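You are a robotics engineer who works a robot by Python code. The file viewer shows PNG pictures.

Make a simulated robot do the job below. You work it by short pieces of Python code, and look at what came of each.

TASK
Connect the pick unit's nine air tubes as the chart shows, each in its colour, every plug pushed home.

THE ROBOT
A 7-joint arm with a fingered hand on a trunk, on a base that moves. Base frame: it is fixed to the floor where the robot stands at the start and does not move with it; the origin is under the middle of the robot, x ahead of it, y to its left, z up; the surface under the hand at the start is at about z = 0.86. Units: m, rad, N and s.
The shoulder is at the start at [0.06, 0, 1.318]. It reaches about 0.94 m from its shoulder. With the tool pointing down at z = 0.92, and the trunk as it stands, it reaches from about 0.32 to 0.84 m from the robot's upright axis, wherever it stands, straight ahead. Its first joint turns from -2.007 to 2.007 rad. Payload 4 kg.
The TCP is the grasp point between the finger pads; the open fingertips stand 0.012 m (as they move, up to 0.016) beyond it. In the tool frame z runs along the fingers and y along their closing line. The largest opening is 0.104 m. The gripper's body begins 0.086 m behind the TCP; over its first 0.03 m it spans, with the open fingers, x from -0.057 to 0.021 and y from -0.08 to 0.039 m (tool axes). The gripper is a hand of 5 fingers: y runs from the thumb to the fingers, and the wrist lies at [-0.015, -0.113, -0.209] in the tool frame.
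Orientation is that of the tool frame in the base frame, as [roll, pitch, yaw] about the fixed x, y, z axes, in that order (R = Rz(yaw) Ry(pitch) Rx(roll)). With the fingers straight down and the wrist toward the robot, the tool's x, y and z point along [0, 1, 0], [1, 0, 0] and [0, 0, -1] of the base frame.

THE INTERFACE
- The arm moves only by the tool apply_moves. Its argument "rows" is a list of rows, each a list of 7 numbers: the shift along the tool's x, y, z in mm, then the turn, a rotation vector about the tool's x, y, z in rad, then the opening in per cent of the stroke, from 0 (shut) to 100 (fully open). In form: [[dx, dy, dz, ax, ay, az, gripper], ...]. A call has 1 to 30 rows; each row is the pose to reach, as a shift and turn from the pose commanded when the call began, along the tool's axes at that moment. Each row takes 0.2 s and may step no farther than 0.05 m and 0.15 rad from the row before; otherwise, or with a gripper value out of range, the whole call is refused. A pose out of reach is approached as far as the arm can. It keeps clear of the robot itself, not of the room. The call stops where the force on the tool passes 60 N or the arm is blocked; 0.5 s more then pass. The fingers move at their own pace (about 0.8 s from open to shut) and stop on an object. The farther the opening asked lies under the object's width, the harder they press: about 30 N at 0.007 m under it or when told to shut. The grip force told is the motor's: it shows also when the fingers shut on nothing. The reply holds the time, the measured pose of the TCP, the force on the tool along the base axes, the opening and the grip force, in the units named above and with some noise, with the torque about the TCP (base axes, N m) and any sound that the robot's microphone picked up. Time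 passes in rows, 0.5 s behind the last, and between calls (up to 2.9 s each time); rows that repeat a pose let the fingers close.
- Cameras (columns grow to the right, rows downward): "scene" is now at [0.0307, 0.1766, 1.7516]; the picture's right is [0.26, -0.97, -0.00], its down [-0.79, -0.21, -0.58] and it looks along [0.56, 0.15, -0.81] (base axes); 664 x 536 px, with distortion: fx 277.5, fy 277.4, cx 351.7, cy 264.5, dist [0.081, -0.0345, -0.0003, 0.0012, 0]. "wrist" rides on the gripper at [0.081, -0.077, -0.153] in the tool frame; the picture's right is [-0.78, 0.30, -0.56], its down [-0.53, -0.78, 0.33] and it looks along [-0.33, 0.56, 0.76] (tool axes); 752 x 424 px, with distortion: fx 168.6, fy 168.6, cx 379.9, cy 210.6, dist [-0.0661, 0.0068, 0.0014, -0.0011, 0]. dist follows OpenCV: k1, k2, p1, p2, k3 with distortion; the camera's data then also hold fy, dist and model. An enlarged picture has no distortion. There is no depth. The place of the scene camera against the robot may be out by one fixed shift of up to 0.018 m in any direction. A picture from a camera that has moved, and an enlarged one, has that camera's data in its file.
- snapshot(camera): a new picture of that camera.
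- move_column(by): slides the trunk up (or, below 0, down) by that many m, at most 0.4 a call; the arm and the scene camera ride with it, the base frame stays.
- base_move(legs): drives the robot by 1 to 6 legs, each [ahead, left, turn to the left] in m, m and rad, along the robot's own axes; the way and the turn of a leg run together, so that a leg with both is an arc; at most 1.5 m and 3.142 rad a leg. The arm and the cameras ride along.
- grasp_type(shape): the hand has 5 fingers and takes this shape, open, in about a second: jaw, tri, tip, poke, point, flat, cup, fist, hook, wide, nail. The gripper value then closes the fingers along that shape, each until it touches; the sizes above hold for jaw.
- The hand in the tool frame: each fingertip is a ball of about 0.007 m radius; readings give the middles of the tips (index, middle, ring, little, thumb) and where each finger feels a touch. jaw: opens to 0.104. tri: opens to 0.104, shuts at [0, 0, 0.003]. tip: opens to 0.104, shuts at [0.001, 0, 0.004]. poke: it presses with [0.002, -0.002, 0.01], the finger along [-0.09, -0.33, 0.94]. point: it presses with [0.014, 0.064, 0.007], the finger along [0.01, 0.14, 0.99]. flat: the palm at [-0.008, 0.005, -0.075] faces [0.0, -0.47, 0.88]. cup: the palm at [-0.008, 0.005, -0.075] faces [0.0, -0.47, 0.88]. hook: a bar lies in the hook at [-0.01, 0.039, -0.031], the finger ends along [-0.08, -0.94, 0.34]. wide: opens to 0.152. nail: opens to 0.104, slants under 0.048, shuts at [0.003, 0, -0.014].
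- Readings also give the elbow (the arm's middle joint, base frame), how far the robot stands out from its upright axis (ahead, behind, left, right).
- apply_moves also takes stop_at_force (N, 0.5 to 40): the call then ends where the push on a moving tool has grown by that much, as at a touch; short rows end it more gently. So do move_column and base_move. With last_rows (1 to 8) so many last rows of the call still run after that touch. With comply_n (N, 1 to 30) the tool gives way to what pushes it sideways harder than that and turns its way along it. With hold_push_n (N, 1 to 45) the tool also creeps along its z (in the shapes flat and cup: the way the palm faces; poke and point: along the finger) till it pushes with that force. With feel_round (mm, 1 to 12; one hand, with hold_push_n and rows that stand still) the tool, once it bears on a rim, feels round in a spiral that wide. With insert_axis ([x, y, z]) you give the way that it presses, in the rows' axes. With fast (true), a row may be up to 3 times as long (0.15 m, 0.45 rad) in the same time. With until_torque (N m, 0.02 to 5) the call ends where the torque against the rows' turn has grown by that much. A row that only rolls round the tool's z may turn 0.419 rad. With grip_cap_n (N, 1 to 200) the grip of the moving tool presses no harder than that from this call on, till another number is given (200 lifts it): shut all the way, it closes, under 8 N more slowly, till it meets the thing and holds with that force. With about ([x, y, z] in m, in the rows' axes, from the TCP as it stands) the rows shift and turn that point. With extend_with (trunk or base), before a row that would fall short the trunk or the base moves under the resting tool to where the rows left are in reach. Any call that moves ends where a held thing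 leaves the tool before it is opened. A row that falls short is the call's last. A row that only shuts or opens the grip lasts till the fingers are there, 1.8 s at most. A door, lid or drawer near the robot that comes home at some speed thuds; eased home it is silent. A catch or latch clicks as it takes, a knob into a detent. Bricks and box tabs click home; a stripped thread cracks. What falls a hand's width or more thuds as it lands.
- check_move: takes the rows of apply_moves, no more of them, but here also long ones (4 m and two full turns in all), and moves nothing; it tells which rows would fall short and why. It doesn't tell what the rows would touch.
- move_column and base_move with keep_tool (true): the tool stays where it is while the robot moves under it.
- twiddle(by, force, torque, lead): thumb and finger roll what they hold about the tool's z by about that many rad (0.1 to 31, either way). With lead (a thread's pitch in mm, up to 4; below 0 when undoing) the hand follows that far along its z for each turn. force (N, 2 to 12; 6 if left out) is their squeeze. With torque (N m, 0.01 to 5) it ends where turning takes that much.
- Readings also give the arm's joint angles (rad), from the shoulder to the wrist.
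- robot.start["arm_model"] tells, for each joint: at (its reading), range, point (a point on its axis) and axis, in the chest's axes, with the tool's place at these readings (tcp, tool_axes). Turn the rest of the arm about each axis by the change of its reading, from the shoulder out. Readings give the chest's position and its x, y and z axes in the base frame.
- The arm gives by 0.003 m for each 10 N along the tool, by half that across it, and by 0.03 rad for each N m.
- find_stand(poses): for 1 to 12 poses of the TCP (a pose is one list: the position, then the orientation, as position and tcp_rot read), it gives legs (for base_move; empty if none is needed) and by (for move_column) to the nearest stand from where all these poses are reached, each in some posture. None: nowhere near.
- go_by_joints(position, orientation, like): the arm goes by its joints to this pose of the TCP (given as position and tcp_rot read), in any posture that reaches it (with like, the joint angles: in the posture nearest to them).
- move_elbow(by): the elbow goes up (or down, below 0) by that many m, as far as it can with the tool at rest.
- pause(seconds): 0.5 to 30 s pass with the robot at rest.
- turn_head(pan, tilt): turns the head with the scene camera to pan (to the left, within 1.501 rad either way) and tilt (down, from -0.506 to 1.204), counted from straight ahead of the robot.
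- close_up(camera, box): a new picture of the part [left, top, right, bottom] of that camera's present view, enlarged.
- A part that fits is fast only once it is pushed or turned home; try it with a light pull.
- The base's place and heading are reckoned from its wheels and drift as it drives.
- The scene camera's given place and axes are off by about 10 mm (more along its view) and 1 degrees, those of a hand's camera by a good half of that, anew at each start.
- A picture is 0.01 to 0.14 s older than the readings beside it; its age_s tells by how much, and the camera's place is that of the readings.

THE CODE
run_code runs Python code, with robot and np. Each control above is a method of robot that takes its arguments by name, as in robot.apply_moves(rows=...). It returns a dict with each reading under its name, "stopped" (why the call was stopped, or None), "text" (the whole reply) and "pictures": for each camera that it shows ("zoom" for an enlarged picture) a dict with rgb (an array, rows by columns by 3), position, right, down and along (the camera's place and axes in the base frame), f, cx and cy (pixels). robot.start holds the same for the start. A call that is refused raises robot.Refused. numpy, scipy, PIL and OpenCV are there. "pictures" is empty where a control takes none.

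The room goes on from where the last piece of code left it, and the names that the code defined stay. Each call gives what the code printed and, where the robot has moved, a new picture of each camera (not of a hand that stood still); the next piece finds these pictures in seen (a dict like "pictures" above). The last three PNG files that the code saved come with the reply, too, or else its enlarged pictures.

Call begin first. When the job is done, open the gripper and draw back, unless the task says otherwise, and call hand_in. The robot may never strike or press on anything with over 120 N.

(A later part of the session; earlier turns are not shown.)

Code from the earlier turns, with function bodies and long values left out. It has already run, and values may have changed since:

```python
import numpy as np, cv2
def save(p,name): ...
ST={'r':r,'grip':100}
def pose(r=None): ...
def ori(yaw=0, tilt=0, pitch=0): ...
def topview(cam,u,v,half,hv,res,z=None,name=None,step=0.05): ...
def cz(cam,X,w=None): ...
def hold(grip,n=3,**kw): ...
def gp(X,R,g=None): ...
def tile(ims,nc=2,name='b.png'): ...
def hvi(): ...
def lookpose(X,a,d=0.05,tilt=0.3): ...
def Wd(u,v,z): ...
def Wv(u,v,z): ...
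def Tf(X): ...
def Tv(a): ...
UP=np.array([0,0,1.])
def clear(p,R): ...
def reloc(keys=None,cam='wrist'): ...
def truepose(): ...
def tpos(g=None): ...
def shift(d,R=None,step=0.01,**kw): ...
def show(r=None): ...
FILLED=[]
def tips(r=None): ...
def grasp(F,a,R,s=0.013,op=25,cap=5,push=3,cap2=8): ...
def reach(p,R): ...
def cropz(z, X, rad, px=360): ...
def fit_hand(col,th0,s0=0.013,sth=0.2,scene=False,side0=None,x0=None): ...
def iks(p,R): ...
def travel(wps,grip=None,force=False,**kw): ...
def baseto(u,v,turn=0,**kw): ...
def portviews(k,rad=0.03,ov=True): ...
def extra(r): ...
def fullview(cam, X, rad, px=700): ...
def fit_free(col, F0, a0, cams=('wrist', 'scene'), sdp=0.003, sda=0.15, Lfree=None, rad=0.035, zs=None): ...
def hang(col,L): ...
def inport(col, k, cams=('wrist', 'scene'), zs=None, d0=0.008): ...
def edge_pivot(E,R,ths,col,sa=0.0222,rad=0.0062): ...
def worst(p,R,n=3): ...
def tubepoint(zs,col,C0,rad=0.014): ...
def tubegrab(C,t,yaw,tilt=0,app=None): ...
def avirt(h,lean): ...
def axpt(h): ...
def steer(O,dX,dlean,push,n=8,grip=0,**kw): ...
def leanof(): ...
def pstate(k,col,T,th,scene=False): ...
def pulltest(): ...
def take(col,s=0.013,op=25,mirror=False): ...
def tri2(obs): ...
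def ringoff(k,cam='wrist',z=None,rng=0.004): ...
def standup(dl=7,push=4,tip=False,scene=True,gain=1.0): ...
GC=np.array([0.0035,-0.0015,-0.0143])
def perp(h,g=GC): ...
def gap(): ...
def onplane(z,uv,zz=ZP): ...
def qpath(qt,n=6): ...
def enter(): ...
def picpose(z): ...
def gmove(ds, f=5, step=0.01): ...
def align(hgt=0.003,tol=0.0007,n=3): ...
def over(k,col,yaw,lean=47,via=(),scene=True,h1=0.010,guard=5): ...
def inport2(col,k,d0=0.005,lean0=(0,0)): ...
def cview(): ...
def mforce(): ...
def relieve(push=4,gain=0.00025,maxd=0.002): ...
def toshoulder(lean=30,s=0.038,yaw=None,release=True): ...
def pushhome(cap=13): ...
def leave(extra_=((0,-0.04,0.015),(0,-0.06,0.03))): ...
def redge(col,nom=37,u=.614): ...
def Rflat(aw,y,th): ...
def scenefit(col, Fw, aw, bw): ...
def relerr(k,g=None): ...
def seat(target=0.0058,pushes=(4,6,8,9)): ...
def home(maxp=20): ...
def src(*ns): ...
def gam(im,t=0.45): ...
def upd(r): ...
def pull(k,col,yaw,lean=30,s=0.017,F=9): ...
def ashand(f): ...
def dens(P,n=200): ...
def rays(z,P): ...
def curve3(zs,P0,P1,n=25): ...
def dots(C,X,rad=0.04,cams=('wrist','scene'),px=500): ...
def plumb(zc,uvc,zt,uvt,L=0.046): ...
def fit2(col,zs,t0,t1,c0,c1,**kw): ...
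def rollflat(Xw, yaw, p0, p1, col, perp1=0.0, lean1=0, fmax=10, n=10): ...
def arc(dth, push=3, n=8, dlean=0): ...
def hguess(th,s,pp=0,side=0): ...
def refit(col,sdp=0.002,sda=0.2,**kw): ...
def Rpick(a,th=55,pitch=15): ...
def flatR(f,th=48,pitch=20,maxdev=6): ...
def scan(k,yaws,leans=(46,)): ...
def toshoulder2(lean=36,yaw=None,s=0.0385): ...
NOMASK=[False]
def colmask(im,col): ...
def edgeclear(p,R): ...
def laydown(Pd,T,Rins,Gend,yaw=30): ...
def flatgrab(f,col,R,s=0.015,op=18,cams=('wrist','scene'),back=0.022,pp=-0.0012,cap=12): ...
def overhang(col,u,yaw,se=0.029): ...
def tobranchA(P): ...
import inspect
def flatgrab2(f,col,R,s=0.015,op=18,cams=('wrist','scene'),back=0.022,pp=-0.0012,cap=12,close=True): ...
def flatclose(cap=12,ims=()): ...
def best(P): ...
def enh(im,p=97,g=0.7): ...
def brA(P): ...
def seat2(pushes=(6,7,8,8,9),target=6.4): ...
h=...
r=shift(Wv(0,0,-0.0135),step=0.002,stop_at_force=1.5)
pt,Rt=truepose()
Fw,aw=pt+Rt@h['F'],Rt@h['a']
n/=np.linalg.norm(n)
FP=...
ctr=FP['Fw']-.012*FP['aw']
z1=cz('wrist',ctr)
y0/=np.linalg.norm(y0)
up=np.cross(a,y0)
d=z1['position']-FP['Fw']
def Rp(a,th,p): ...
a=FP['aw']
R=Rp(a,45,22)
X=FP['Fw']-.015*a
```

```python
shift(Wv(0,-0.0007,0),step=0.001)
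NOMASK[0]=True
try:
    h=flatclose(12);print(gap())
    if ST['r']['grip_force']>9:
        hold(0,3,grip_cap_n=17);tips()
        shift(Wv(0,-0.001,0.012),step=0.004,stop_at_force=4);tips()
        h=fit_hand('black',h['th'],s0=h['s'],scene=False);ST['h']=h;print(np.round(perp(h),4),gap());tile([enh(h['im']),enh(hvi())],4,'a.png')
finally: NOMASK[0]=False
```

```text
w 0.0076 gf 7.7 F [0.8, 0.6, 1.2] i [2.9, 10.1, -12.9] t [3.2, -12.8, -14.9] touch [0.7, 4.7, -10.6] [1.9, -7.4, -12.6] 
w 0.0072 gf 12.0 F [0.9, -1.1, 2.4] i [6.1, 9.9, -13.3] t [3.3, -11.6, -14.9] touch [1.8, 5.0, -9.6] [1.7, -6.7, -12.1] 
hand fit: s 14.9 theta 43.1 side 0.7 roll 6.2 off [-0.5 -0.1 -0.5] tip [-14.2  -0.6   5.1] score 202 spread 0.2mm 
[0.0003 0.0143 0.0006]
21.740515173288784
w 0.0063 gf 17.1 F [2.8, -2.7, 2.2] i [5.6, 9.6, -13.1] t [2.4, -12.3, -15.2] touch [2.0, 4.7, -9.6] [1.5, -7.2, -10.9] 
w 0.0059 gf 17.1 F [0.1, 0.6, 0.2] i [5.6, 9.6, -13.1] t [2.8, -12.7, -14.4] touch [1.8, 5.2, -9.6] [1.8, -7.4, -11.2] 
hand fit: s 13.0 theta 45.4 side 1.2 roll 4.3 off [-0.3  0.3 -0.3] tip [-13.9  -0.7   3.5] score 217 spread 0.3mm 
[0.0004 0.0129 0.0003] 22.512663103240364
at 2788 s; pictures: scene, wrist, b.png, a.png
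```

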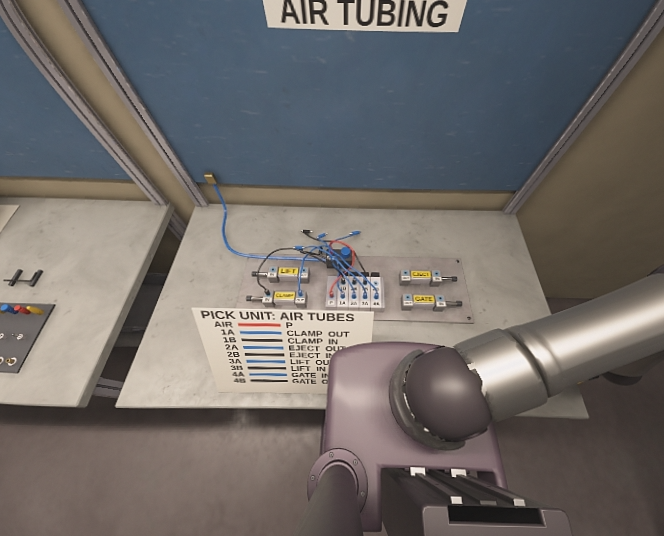

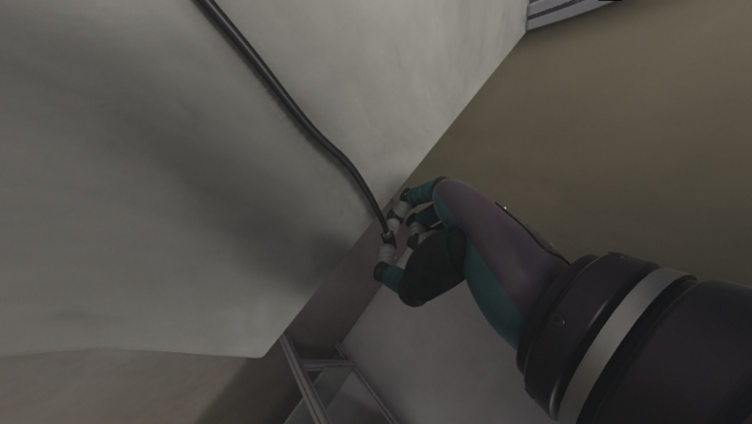

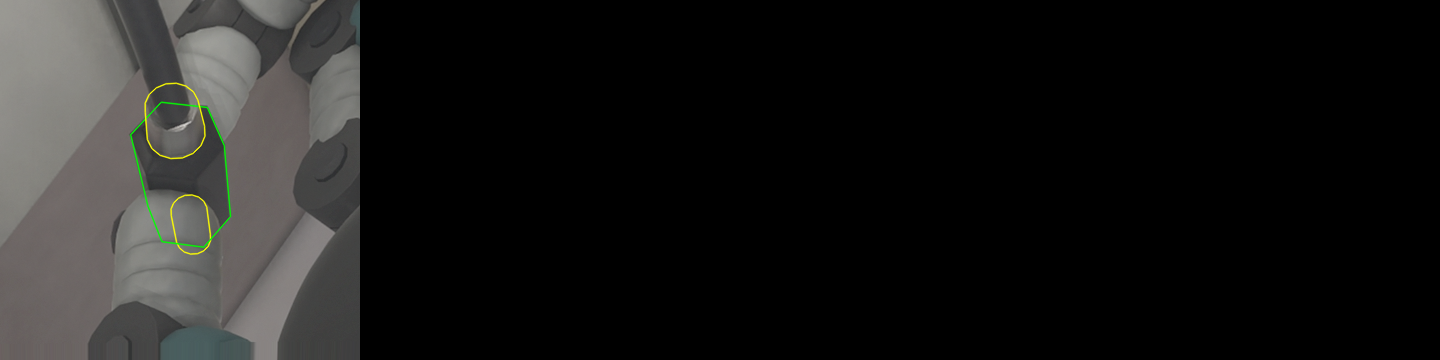

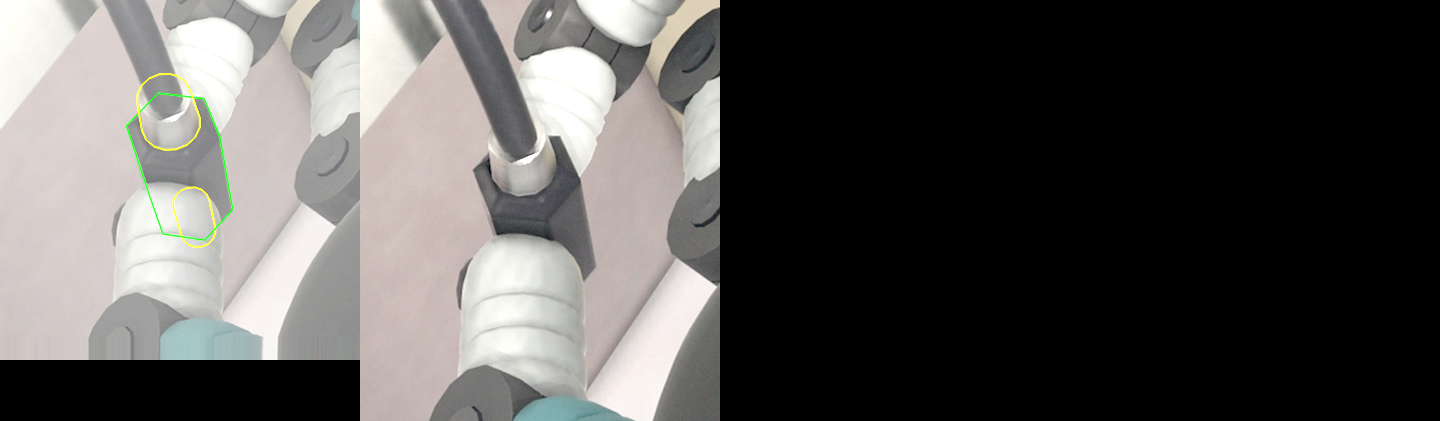

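```python
R0=pose()[1]
wp=[gp(Wd(.385,-.53,.92),R0),gp(Wd(.45,-.42,1.03),ori(np.radians(15),np.radians(-22),np.radians(5))),gp(Wd(.55,-.27,1.08),ori(np.radians(40),np.radians(-8),0)),gp(Wd(.61,-.10,1.06),ori(np.radians(45),np.radians(15),0))]
print([brA(p)[:1] for p in wp])
travel(wp,step=0.02,stop_at_force=4);tips();show()
h=fit_hand('black',ST['h']['th'],s0=ST['h']['s'],scene=False);ST['h']=h;print(np.round(perp(h),4));tile([enh(h['im']),enh(hvi())],4)
scan('B4',(28,33,38,45),(47,))
```

```text
[[[1.32, 1.16, -0.03, 1.58, -1.15, -0.24, -0.38]], [[1.29, 0.83, -0.03, 1.91, -1.59, -0.58, 0.03]], [[0.92, 0.7, -0.09, 1.93, -2.04, -0.82, 0.5]], [[0.53, 0.8, -0.07, 1.89, -2.11, -0.89, 1.01]]]
w 0.0064 gf 16.6 F [0.0, -0.5, -0.6] i [4.2, 8.7, -13.7] t [3.0, -12.5, -14.5] touch [2.1, 5.0, -11.8] [1.7, -7.0, -14.0] 
G [ 0.6084 -0.1007  1.0601] F [0.0, -0.5, -0.6] elbow [ 0.455 -0.135  1.558] arm-chart 0.225 q [0.555, 0.794, -0.049, 1.897, -2.117, -0.878, 1.004] 
hand fit: s 13.7 theta 55.1 side -3.1 roll 5.1 off [-0.5  0.2 -0.7] tip [-18.   -3.1  -0.2] score 402 spread 0.1mm 
[-0.0007  0.0138 -0.0002]
28 47 ins 0.007 0.009 0.118 | shoulder 0.027 0.013 0.083
33 47 ins 0.008 0.011 0.126 | shoulder 0.027 0.016 0.09
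38 47 ins 0.009 0.01 0.135 | shoulder 0.027 0.014 0.097
45 47 ins 0.008 0.007 0.147 | shoulder 0.027 0.012 0.107
at 2815 s; pictures: scene, wrist, b.png
```

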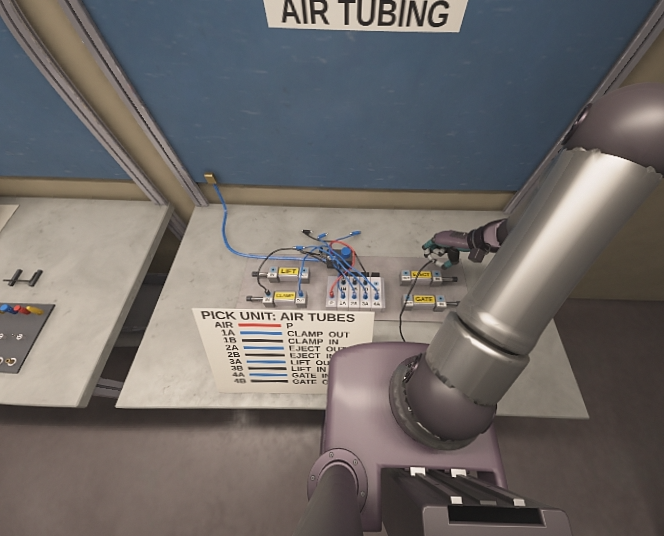

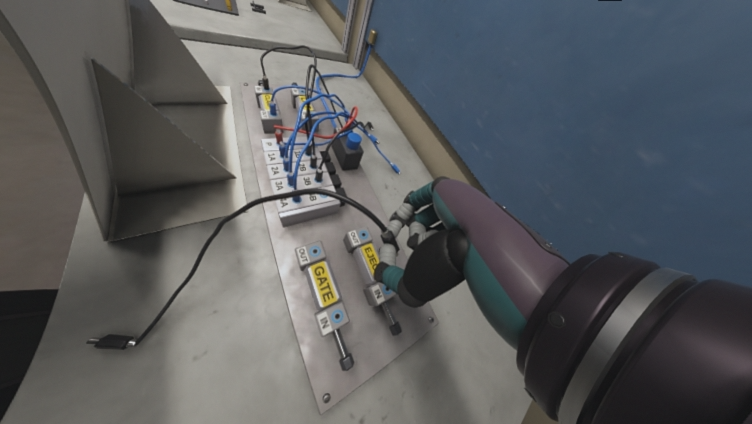

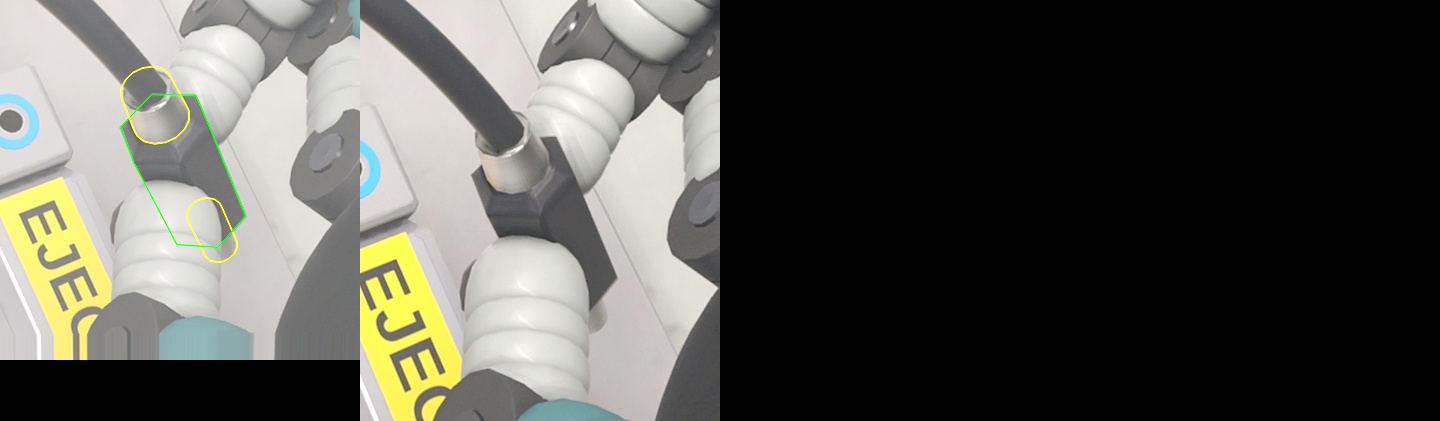

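```python
over('B4','black',33,48,via=[(Wd(.61,-.01,.98),None),(Wd(.603,.04,.945),None)],h1=.009,guard=3.5);print(np.round(perp(ST['h']),4))
```

```text
hand fit: s 14.6 theta 55.4 side -6.2 roll 0.7 off [-0.1  0.4 -0. ] tip [-18.   -4.1   0.8] score 689 spread 0.9mm [ 0.3 -0.5]
ring B4 wrist off mm 1.3 -2.0 score 36.5
hand fit: s 14.5 theta 55.3 side -4.2 roll 2.9 off [-0. -0. -0.] tip [-18.   -3.5   0.4] score 607 spread 0.1mm [-0.2  0.1]
ring B4 wrist off mm 0.7 -1.1 score 24.3
ring B4 scene off mm 0.3 -0.3 score 22.3
  scene [ 1.9 -0.9  4.6] 160  wrist [ 1.3 -0.2  4.9]
tip-ring [ 1.1 -0.6  5.7]
G [0.6016 0.0539 0.9464] F [0.1, 0.7, -0.4] elbow [ 0.536 -0.177  1.395] arm-chart 0.202 q [0.536, 1.333, 0.143, 1.74, -1.878, -0.977, 1.11] 
{'chart': 0.13, 'wall': 0.291, 'table': 0.067, 'unit': 0.02, 'plugs': 0.015}
[-0.0002  0.0141 -0.0001]
at 2826 s; pictures: scene, wrist, b.png
```

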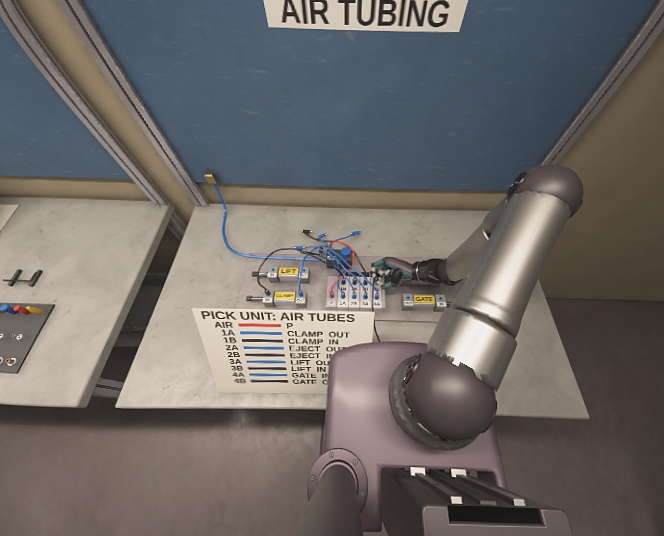

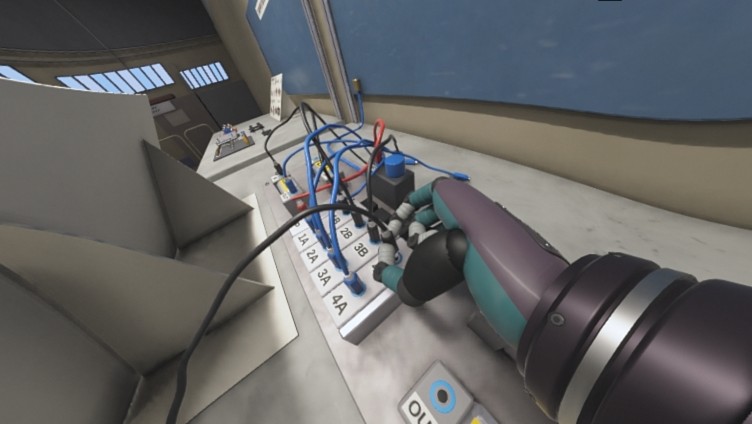

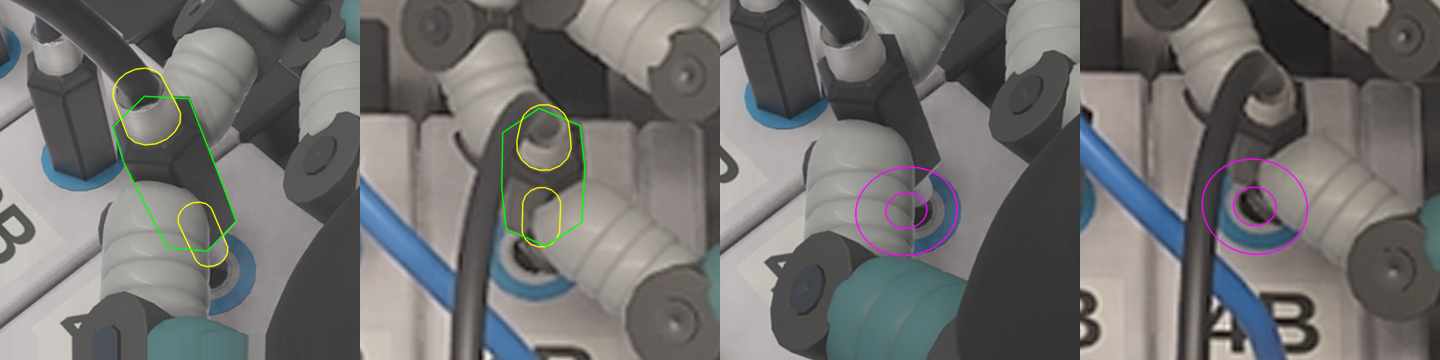

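```python
e=enter()
h=pstate('B4','black',ST['T'],ST['h']['th'],scene=True);print(np.round(perp(h),4));tile(h['ims']+portviews('B4'),4,'a.png')
et=Tv(tpos(h['tip'])-ST['T'])*1000
if et[2]<-1.2 and np.linalg.norm(et[:2])<1.6:
    h=standup(dl=2,push=3.5,gain=.7);print(np.round(perp(h),4),gap());tile(h['ims']+portviews('B4'),4)
```

```text
ring B4 wrist off mm 0.7 -1.1 score 24.4
ring B4 scene off mm 0.3 -0.3 score 22.2
  scene [ 1.9 -0.9  4.6] 160  wrist [ 1.3 -0.2  4.9]
tip-ring [ 1.1 -0.6  5.6]
ring B4 wrist off mm 0.4 -1.0 score 28.3
ring B4 scene off mm 0.5 -0.3 score 17.8
  scene [0.2 0.1 2.4] 147  wrist [-0.2  0.9  2.8]
tip-ring [-0.4  0.5  3.5]

ring B4 wrist off mm 0.9 -1.1 score 24.3
ring B4 scene off mm 1.3 0.8 score 10.7
tip-ring [ 0.3  0.9 -3. ] by arm -1.5 [-0.5  0.4  3.5]
hand fit: s 14.0 theta 56.7 side -5.0 roll 2.7 off [ 0.  -0.3 -0. ] tip [-17.9  -4.1  -0.5] score 616 spread 0.3mm [-0.4 -0.3]
 lean 48.0 plug axis [ 0.103 -0.112 -0.988] incl 8.7 tip-T [ 0.1  0.1 -2.4] O-T [-2.6  3.  23.3] F [-0.5  0.4  3.5] unit 0.013
[-0.0002  0.0136 -0.0004]
steer [ 1.8 -2.1  0. ]
None []
hand fit: s 14.6 theta 51.7 side -5.6 roll 2.9 off [-0.4 -0.4 -0.5] tip [-16.7  -4.2   1.4] score 607 spread 0.6mm [ 0.3 -0.1]
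 lean 46.4 plug axis [ 0.059 -0.072 -0.996] incl 5.3 tip-T [-0.9  0.4 -2.4] O-T [-2.5  2.3 24.1] F [-2.   1.   3.9] unit 0.012
[-0.0003  0.0137 -0.0002] 19.876870981117726
at 2832 s; pictures: scene, wrist, a.png, b.png
```

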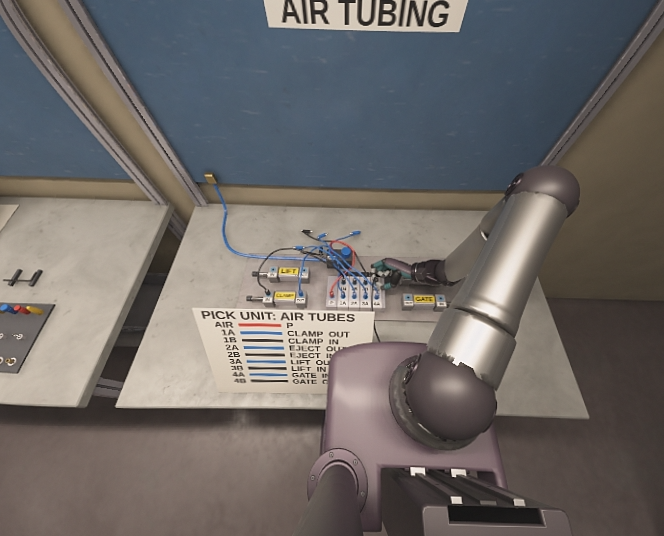

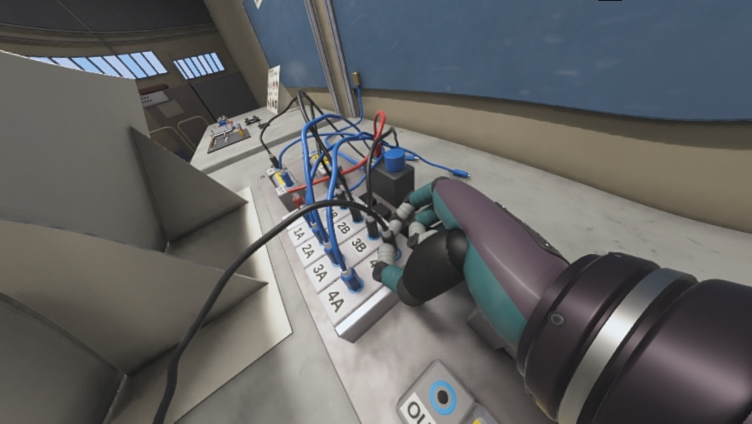

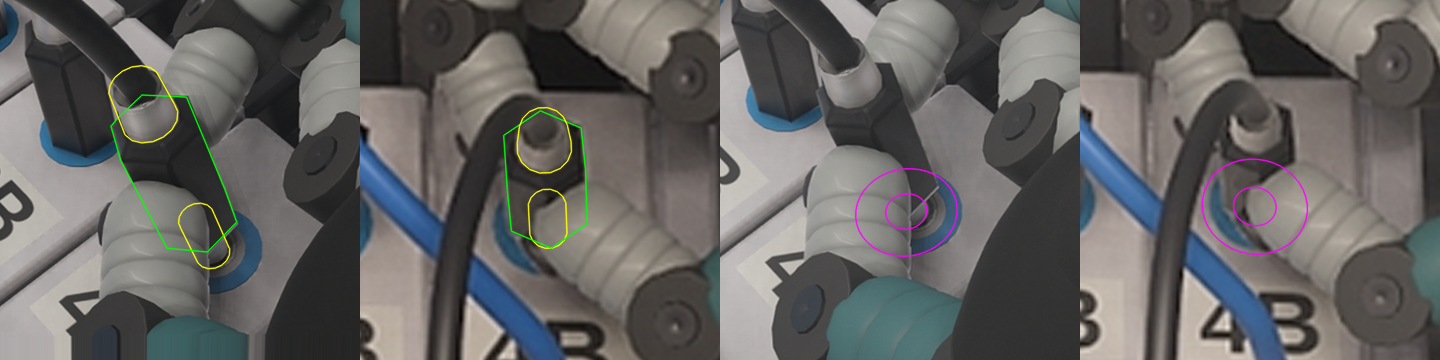

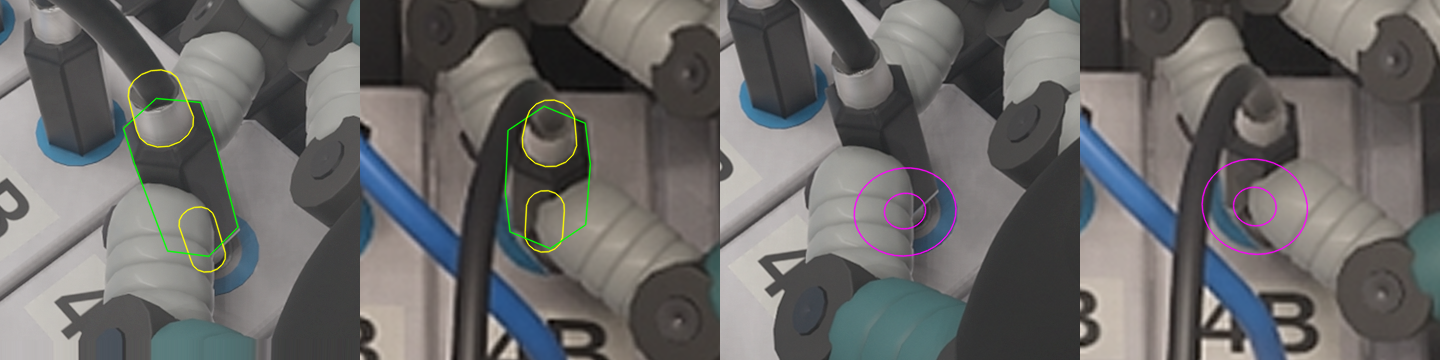

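```python
h=standup(dl=0,push=4.5,gain=.5,tip=True);print(np.round(perp(h),4),gap())
d=seat2()
if d<-5.8: f=toshoulder2(lean=35,yaw=33);print(f['d'])
```

```text
steer [ 0.8 -1.   0. ]
None []
hand fit: s 13.9 theta 46.0 side -1.7 roll 2.8 off [0.  0.6 0.1] tip [-14.2  -1.3   3.5] score 565 spread 0.1mm [ 0.3 -0.1]
 lean 46.3 plug axis [ 0.064  0.049 -0.997] incl 4.6 tip-T [ 1.4  4.3 -2.8] O-T [-0.3  3.  23.1] F [-4.6  1.1  4.2] unit 0.011
[0.0005 0.0131 0.0009] 19.876870981117726
6 [-2.2  2.   3.5] gap 19.9 [ 1.2  4.1 -4. ]
7 [-2.6  1.9  5.6] gap 19.9 [ 0.5  3.3 -5.2]
8 [-3.1  1.8  7.2] gap 19.9 [ 0.5  3.5 -5.7]
8 [-2.4  1.6  8.1] gap 19.9 [ 0.2  3.5 -5.7]
9 [-1.2  2.3  8.4] gap 19.9 [-0.4  3.6 -6.1]
hand fit: s 14.7 theta 51.0 side -4.6 roll 2.5 off [-0.6  0.1 -0.7] tip [-16.8  -3.2   1.5] score 609 spread 0.4mm [0.5 0.5]
 lean 46.3 plug axis [ 0.068 -0.053 -0.996] incl 4.9 tip-T [-0.  -0.2 -6.8] O-T [-1.9  1.2 19.8] F [-1.2  2.1  8.3] unit 0.008
[-0.0006  0.0138  0.0004]
B4 depth 6.5 mm, top leans u -4.9 v 1.6 deg, roll -7, off [-0.7 -0.2] score 631
{'chart': 0.095, 'wall': 0.296, 'table': 0.091, 'unit': 0.036, 'plugs': 0.016}
B4 depth 5.9 mm, top leans u -3.2 v 2.1 deg, roll -10, off [ 0.1 -0.3] score 511
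corr [ 1.3 -0.1  1.2]
0.005866912972943023
at 2848 s; pictures: scene, wrist, b.png, a.png
```

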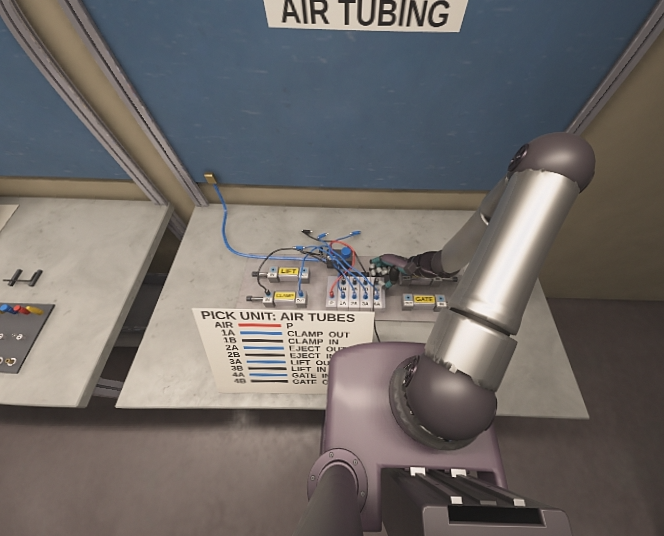

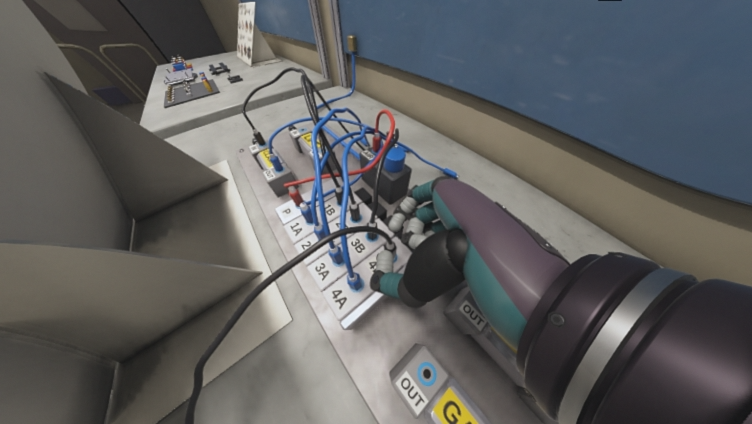

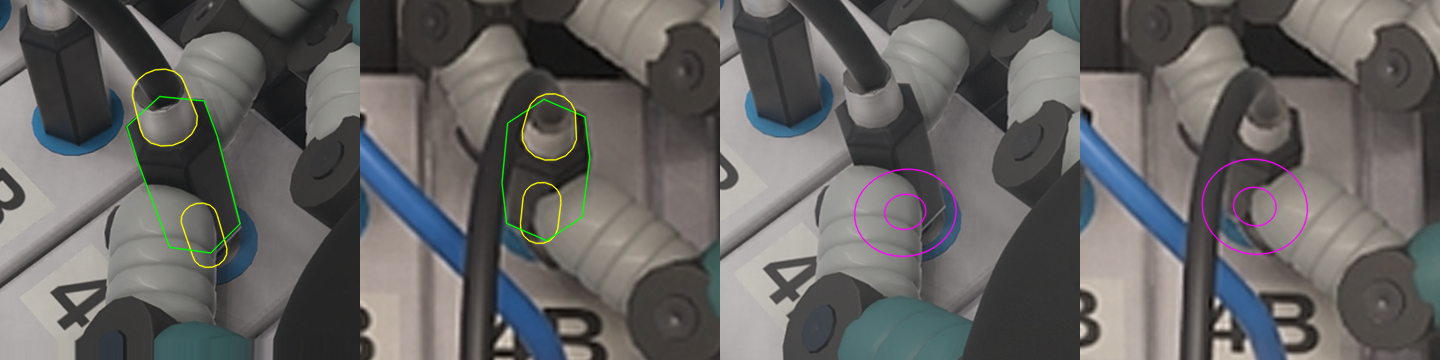

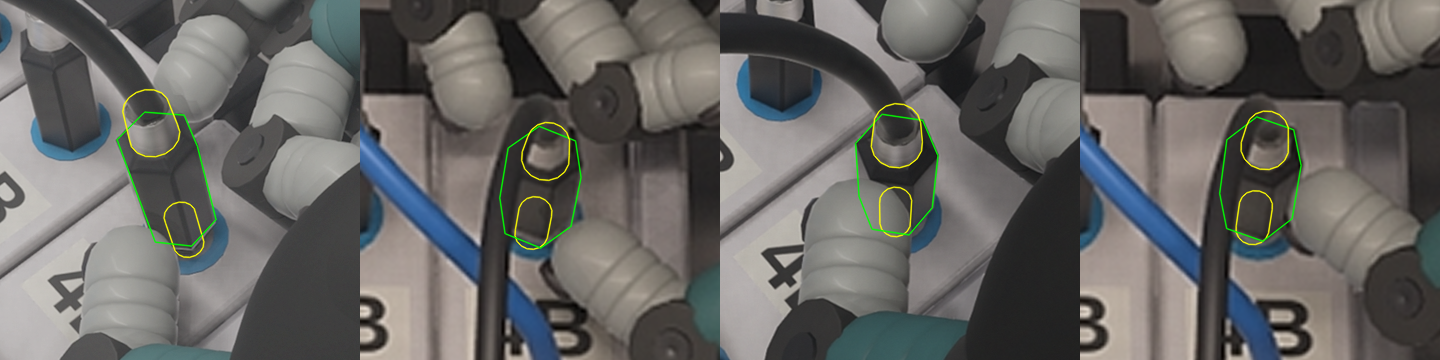

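```python
ok=pushhome();print(ok)
if ok:
    leave(extra_=((.02,-.04,.01),(.01,-.05,.04),(0,-.03,.08)));print(FILLED)
    z=fullview('scene',Wd(.62,.05,.9),0.3);save(z['rgb'],'a.png')
```

```text
w 0.0 gf 12.8 F [0.6, 0.2, -1.0] i [5.2, 3.8, -13.8] t [2.7, -9.3, -15.1] touch None None 
gap 13.399626860476376
4 None [] gap 12.9 [-3.5  2.2 42.5] [0.1 1.1 3.3]
8 None [] gap 12.7 [-3.9  1.5 41.4] [-0.1 -0.5  6.7]
12 None [] gap 12.5 [-2.8  1.1 40.3] [-1.8 -0.7 10.6]
15 None [] gap 12.5 [-2.6  2.2 38.7] [ 0.1 -0.5 12.3]
18 None [] gap 11.8 [-3.7  0.9 35.4] [ 0.7  0.2 14.1]
  !! 2856.5 heard: snap
19 None ['heard: snap'] gap 11.8 [-1.   1.4 31.7] [ 0.7 -0.2 14.5]
w 0.0016 gf 12.8 F [0.7, 0.2, 14.5] i [5.5, 3.7, -14.5] t [4.7, -7.7, -17.4] touch None [0.0, -6.0, -8.3] 
True
G [ 0.6417 -0.084   1.0796] F [0.6, -0.6, -0.3] elbow [ 0.48  -0.139  1.533] arm-chart 0.226 q [0.52, 0.894, -0.096, 1.728, -2.089, -1.127, 1.408] 
['AIR', 'P', 'CO', 'A1', 'CI', 'B1', 'A2', 'B2', 'A3', 'B3', 'A4', 'B4']
at 2870 s; pictures: scene, wrist, b.png, a.png
```

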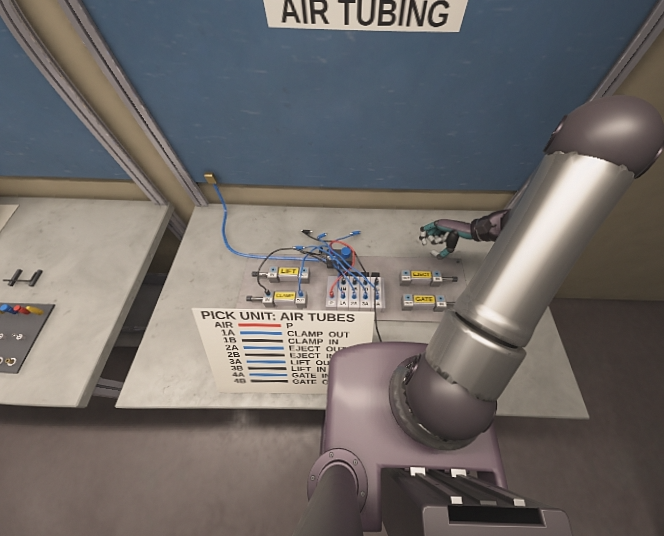

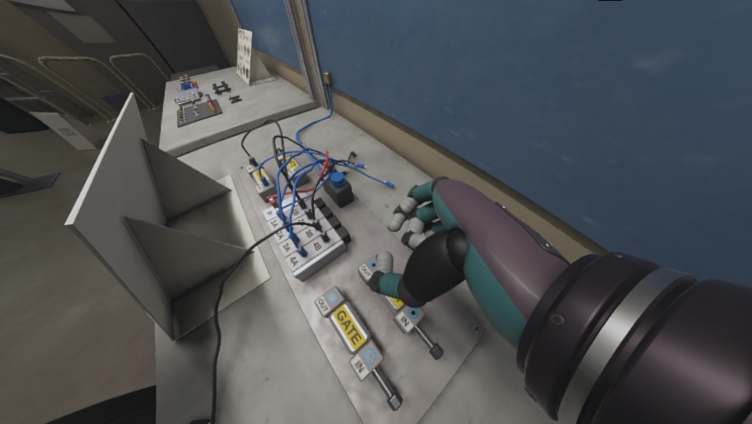

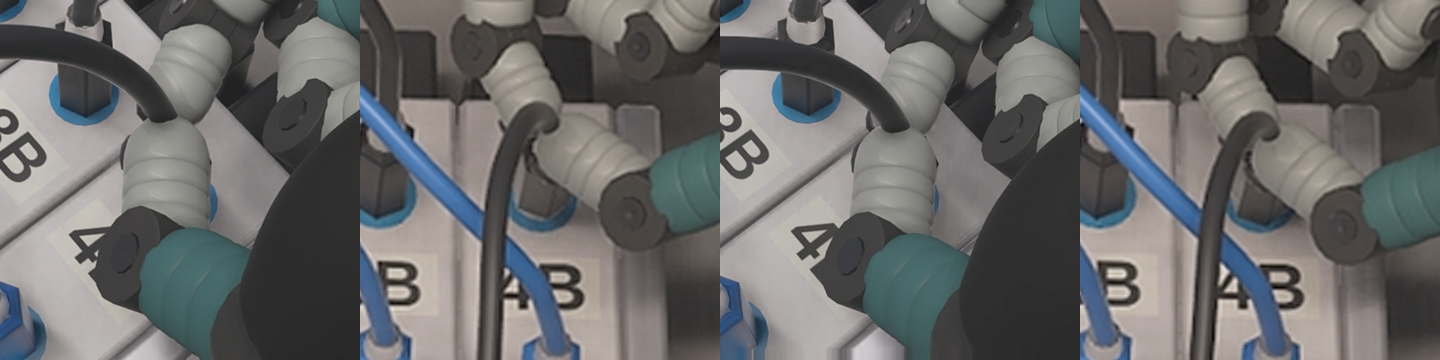

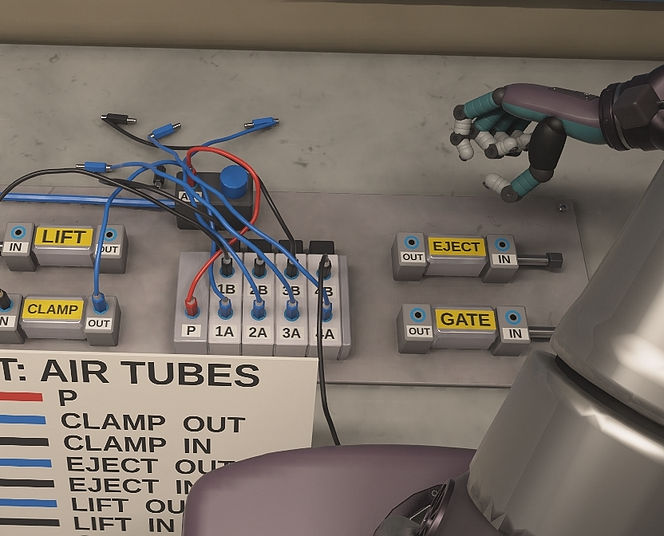

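```python
travel([gp(Wd(.52,-.22,1.06),ori(np.radians(40),np.radians(5)))],step=0.03,grip=30);upd(robot.pause(seconds=0.5))
im,back=topview('wrist',.38,-.06,.14,.18,.0005,name='a.png')
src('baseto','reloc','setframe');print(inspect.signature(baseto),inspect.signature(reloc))
```

```text
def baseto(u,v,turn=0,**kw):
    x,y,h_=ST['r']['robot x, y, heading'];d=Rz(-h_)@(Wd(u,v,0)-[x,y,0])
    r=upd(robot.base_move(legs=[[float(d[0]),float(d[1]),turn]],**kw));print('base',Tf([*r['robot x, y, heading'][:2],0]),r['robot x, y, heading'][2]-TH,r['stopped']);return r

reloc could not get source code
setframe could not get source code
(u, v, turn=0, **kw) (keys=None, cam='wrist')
at 2873 s; pictures: scene, wrist, a.png
```

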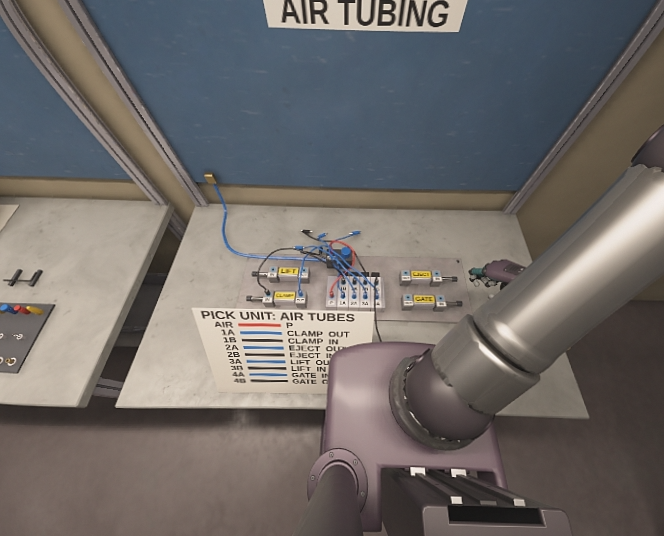

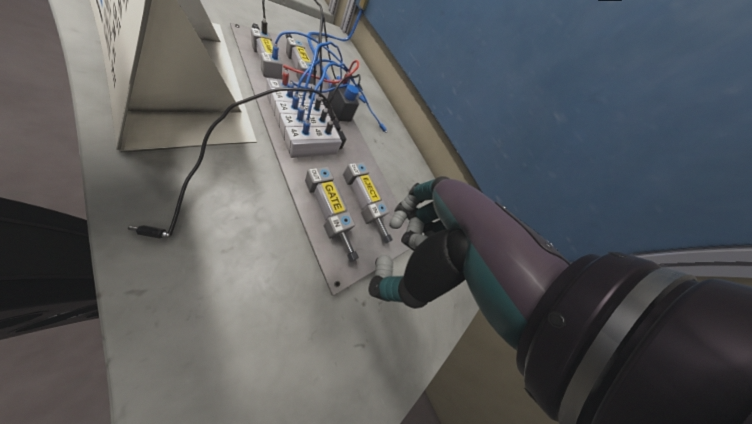

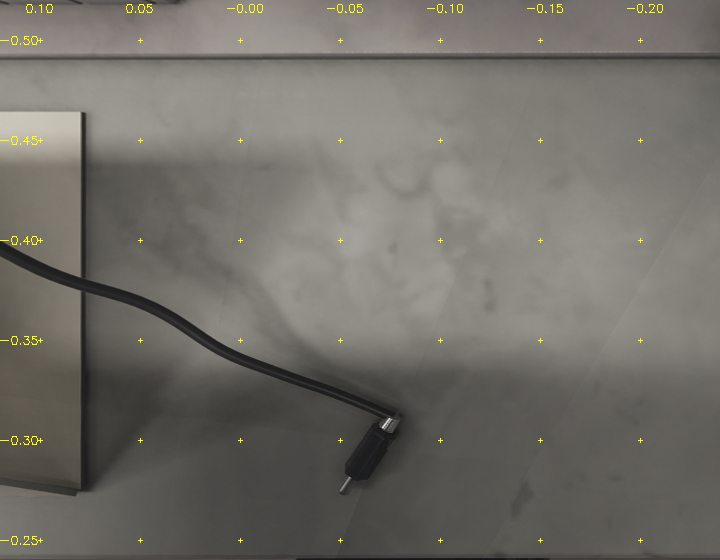

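```python
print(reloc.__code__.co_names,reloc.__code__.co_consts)
r=baseto(.18,.26,keep_tool=True);show()
travel([gp(Wd(.56,-.12,1.04),ori(np.radians(20),np.radians(15)))],step=0.03,grip=30);upd(robot.pause(seconds=0.5))
tile([portviews(k)[0] for k in ('GO','GI','EO','EI')]+[portviews(k)[1] for k in ('GO','GI','EO','EI')],4)
```

```text
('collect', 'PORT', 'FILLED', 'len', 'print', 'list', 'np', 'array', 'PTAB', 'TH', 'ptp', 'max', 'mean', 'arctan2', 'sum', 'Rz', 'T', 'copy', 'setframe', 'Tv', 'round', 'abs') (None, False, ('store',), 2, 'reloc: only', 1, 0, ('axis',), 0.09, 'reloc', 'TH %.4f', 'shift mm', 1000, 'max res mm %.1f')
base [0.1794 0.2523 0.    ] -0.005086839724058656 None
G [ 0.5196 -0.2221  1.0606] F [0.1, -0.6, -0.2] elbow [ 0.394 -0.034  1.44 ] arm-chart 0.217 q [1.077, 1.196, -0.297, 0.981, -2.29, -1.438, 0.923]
at 2881 s; pictures: scene, wrist, b.png
```

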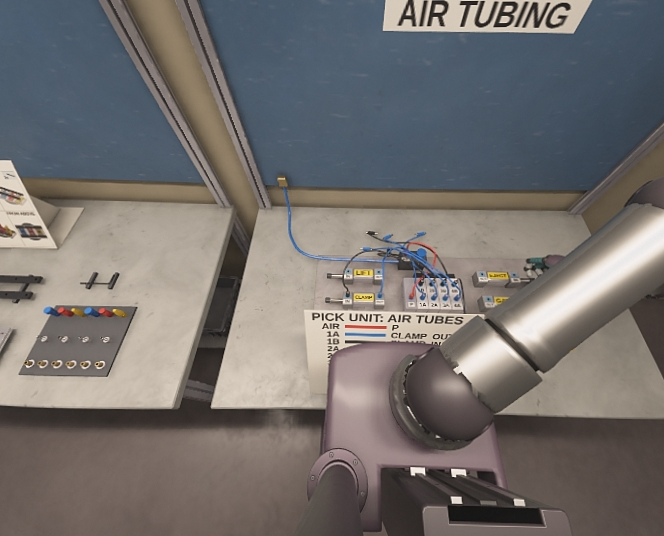

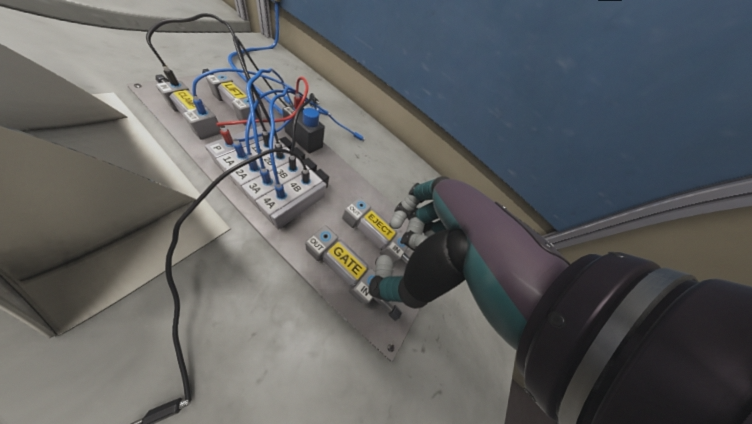

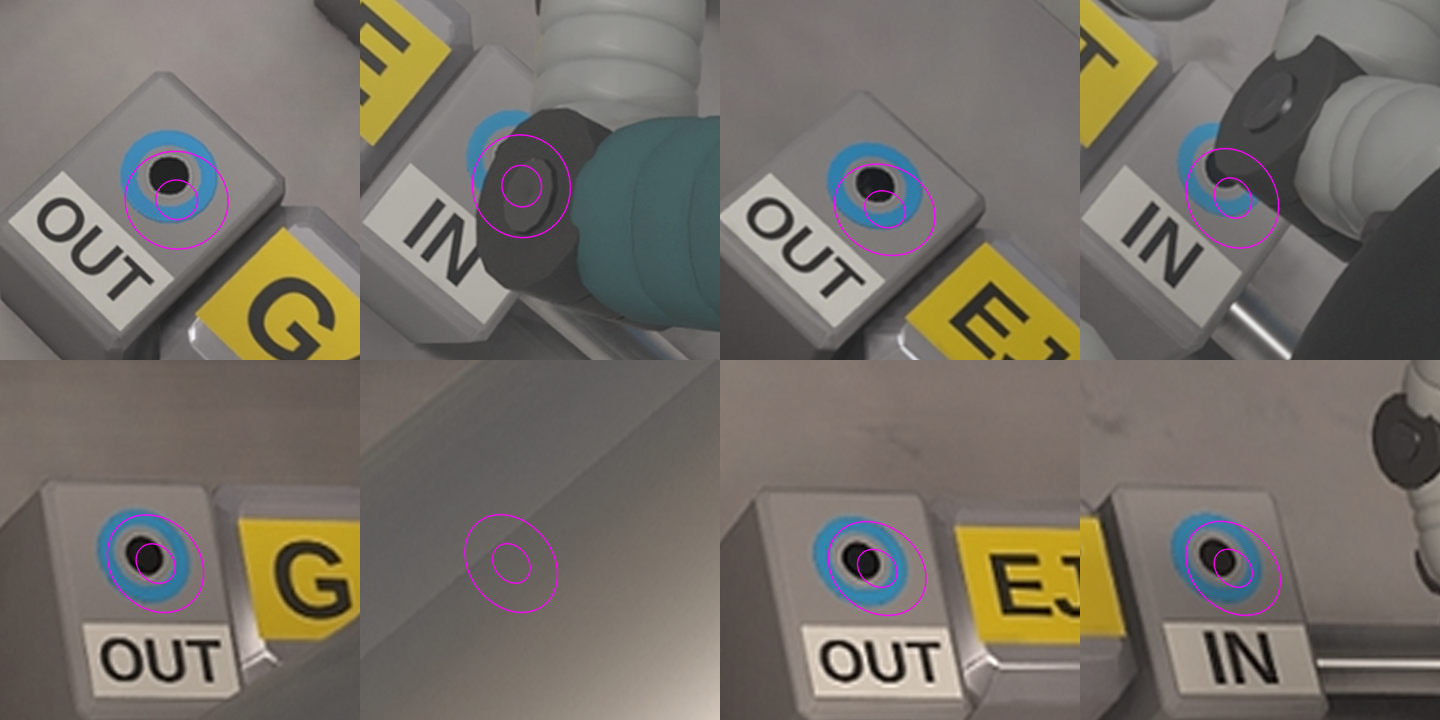

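```python
travel([gp(Wd(.60,-.20,1.03),ori(np.radians(10),np.radians(12)))],step=0.03,grip=30);upd(robot.pause(seconds=0.5))
reloc(keys=['GO','GI','EO','EI']);show()
tile([portviews(k)[0] for k in ('GO','GI','EO','EI')]+[portviews(k)[1] for k in ('GO','GI','EO','EI')],4)
R=ori(np.radians(56));P=gp(Wd(.293,-.063,.866),R);print(clear(*P),reach(*P),[np.round(q,2).tolist() for q in iks(*P)])
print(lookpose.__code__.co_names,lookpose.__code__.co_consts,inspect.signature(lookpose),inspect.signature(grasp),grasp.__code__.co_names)
```

```text
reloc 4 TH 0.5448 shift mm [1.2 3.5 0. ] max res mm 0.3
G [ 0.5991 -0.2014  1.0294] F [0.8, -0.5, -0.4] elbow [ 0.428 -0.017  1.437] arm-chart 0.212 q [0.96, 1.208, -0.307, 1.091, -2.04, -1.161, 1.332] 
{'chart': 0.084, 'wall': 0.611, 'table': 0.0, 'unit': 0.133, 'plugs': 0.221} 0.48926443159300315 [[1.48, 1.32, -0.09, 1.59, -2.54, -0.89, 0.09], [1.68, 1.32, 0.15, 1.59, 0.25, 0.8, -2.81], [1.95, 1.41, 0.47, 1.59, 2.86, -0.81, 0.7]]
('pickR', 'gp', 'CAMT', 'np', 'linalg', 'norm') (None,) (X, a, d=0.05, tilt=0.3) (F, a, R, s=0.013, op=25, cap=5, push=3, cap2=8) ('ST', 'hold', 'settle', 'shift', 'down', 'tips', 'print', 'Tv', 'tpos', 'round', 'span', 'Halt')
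at 2883 s; pictures: scene, wrist, b.png
```

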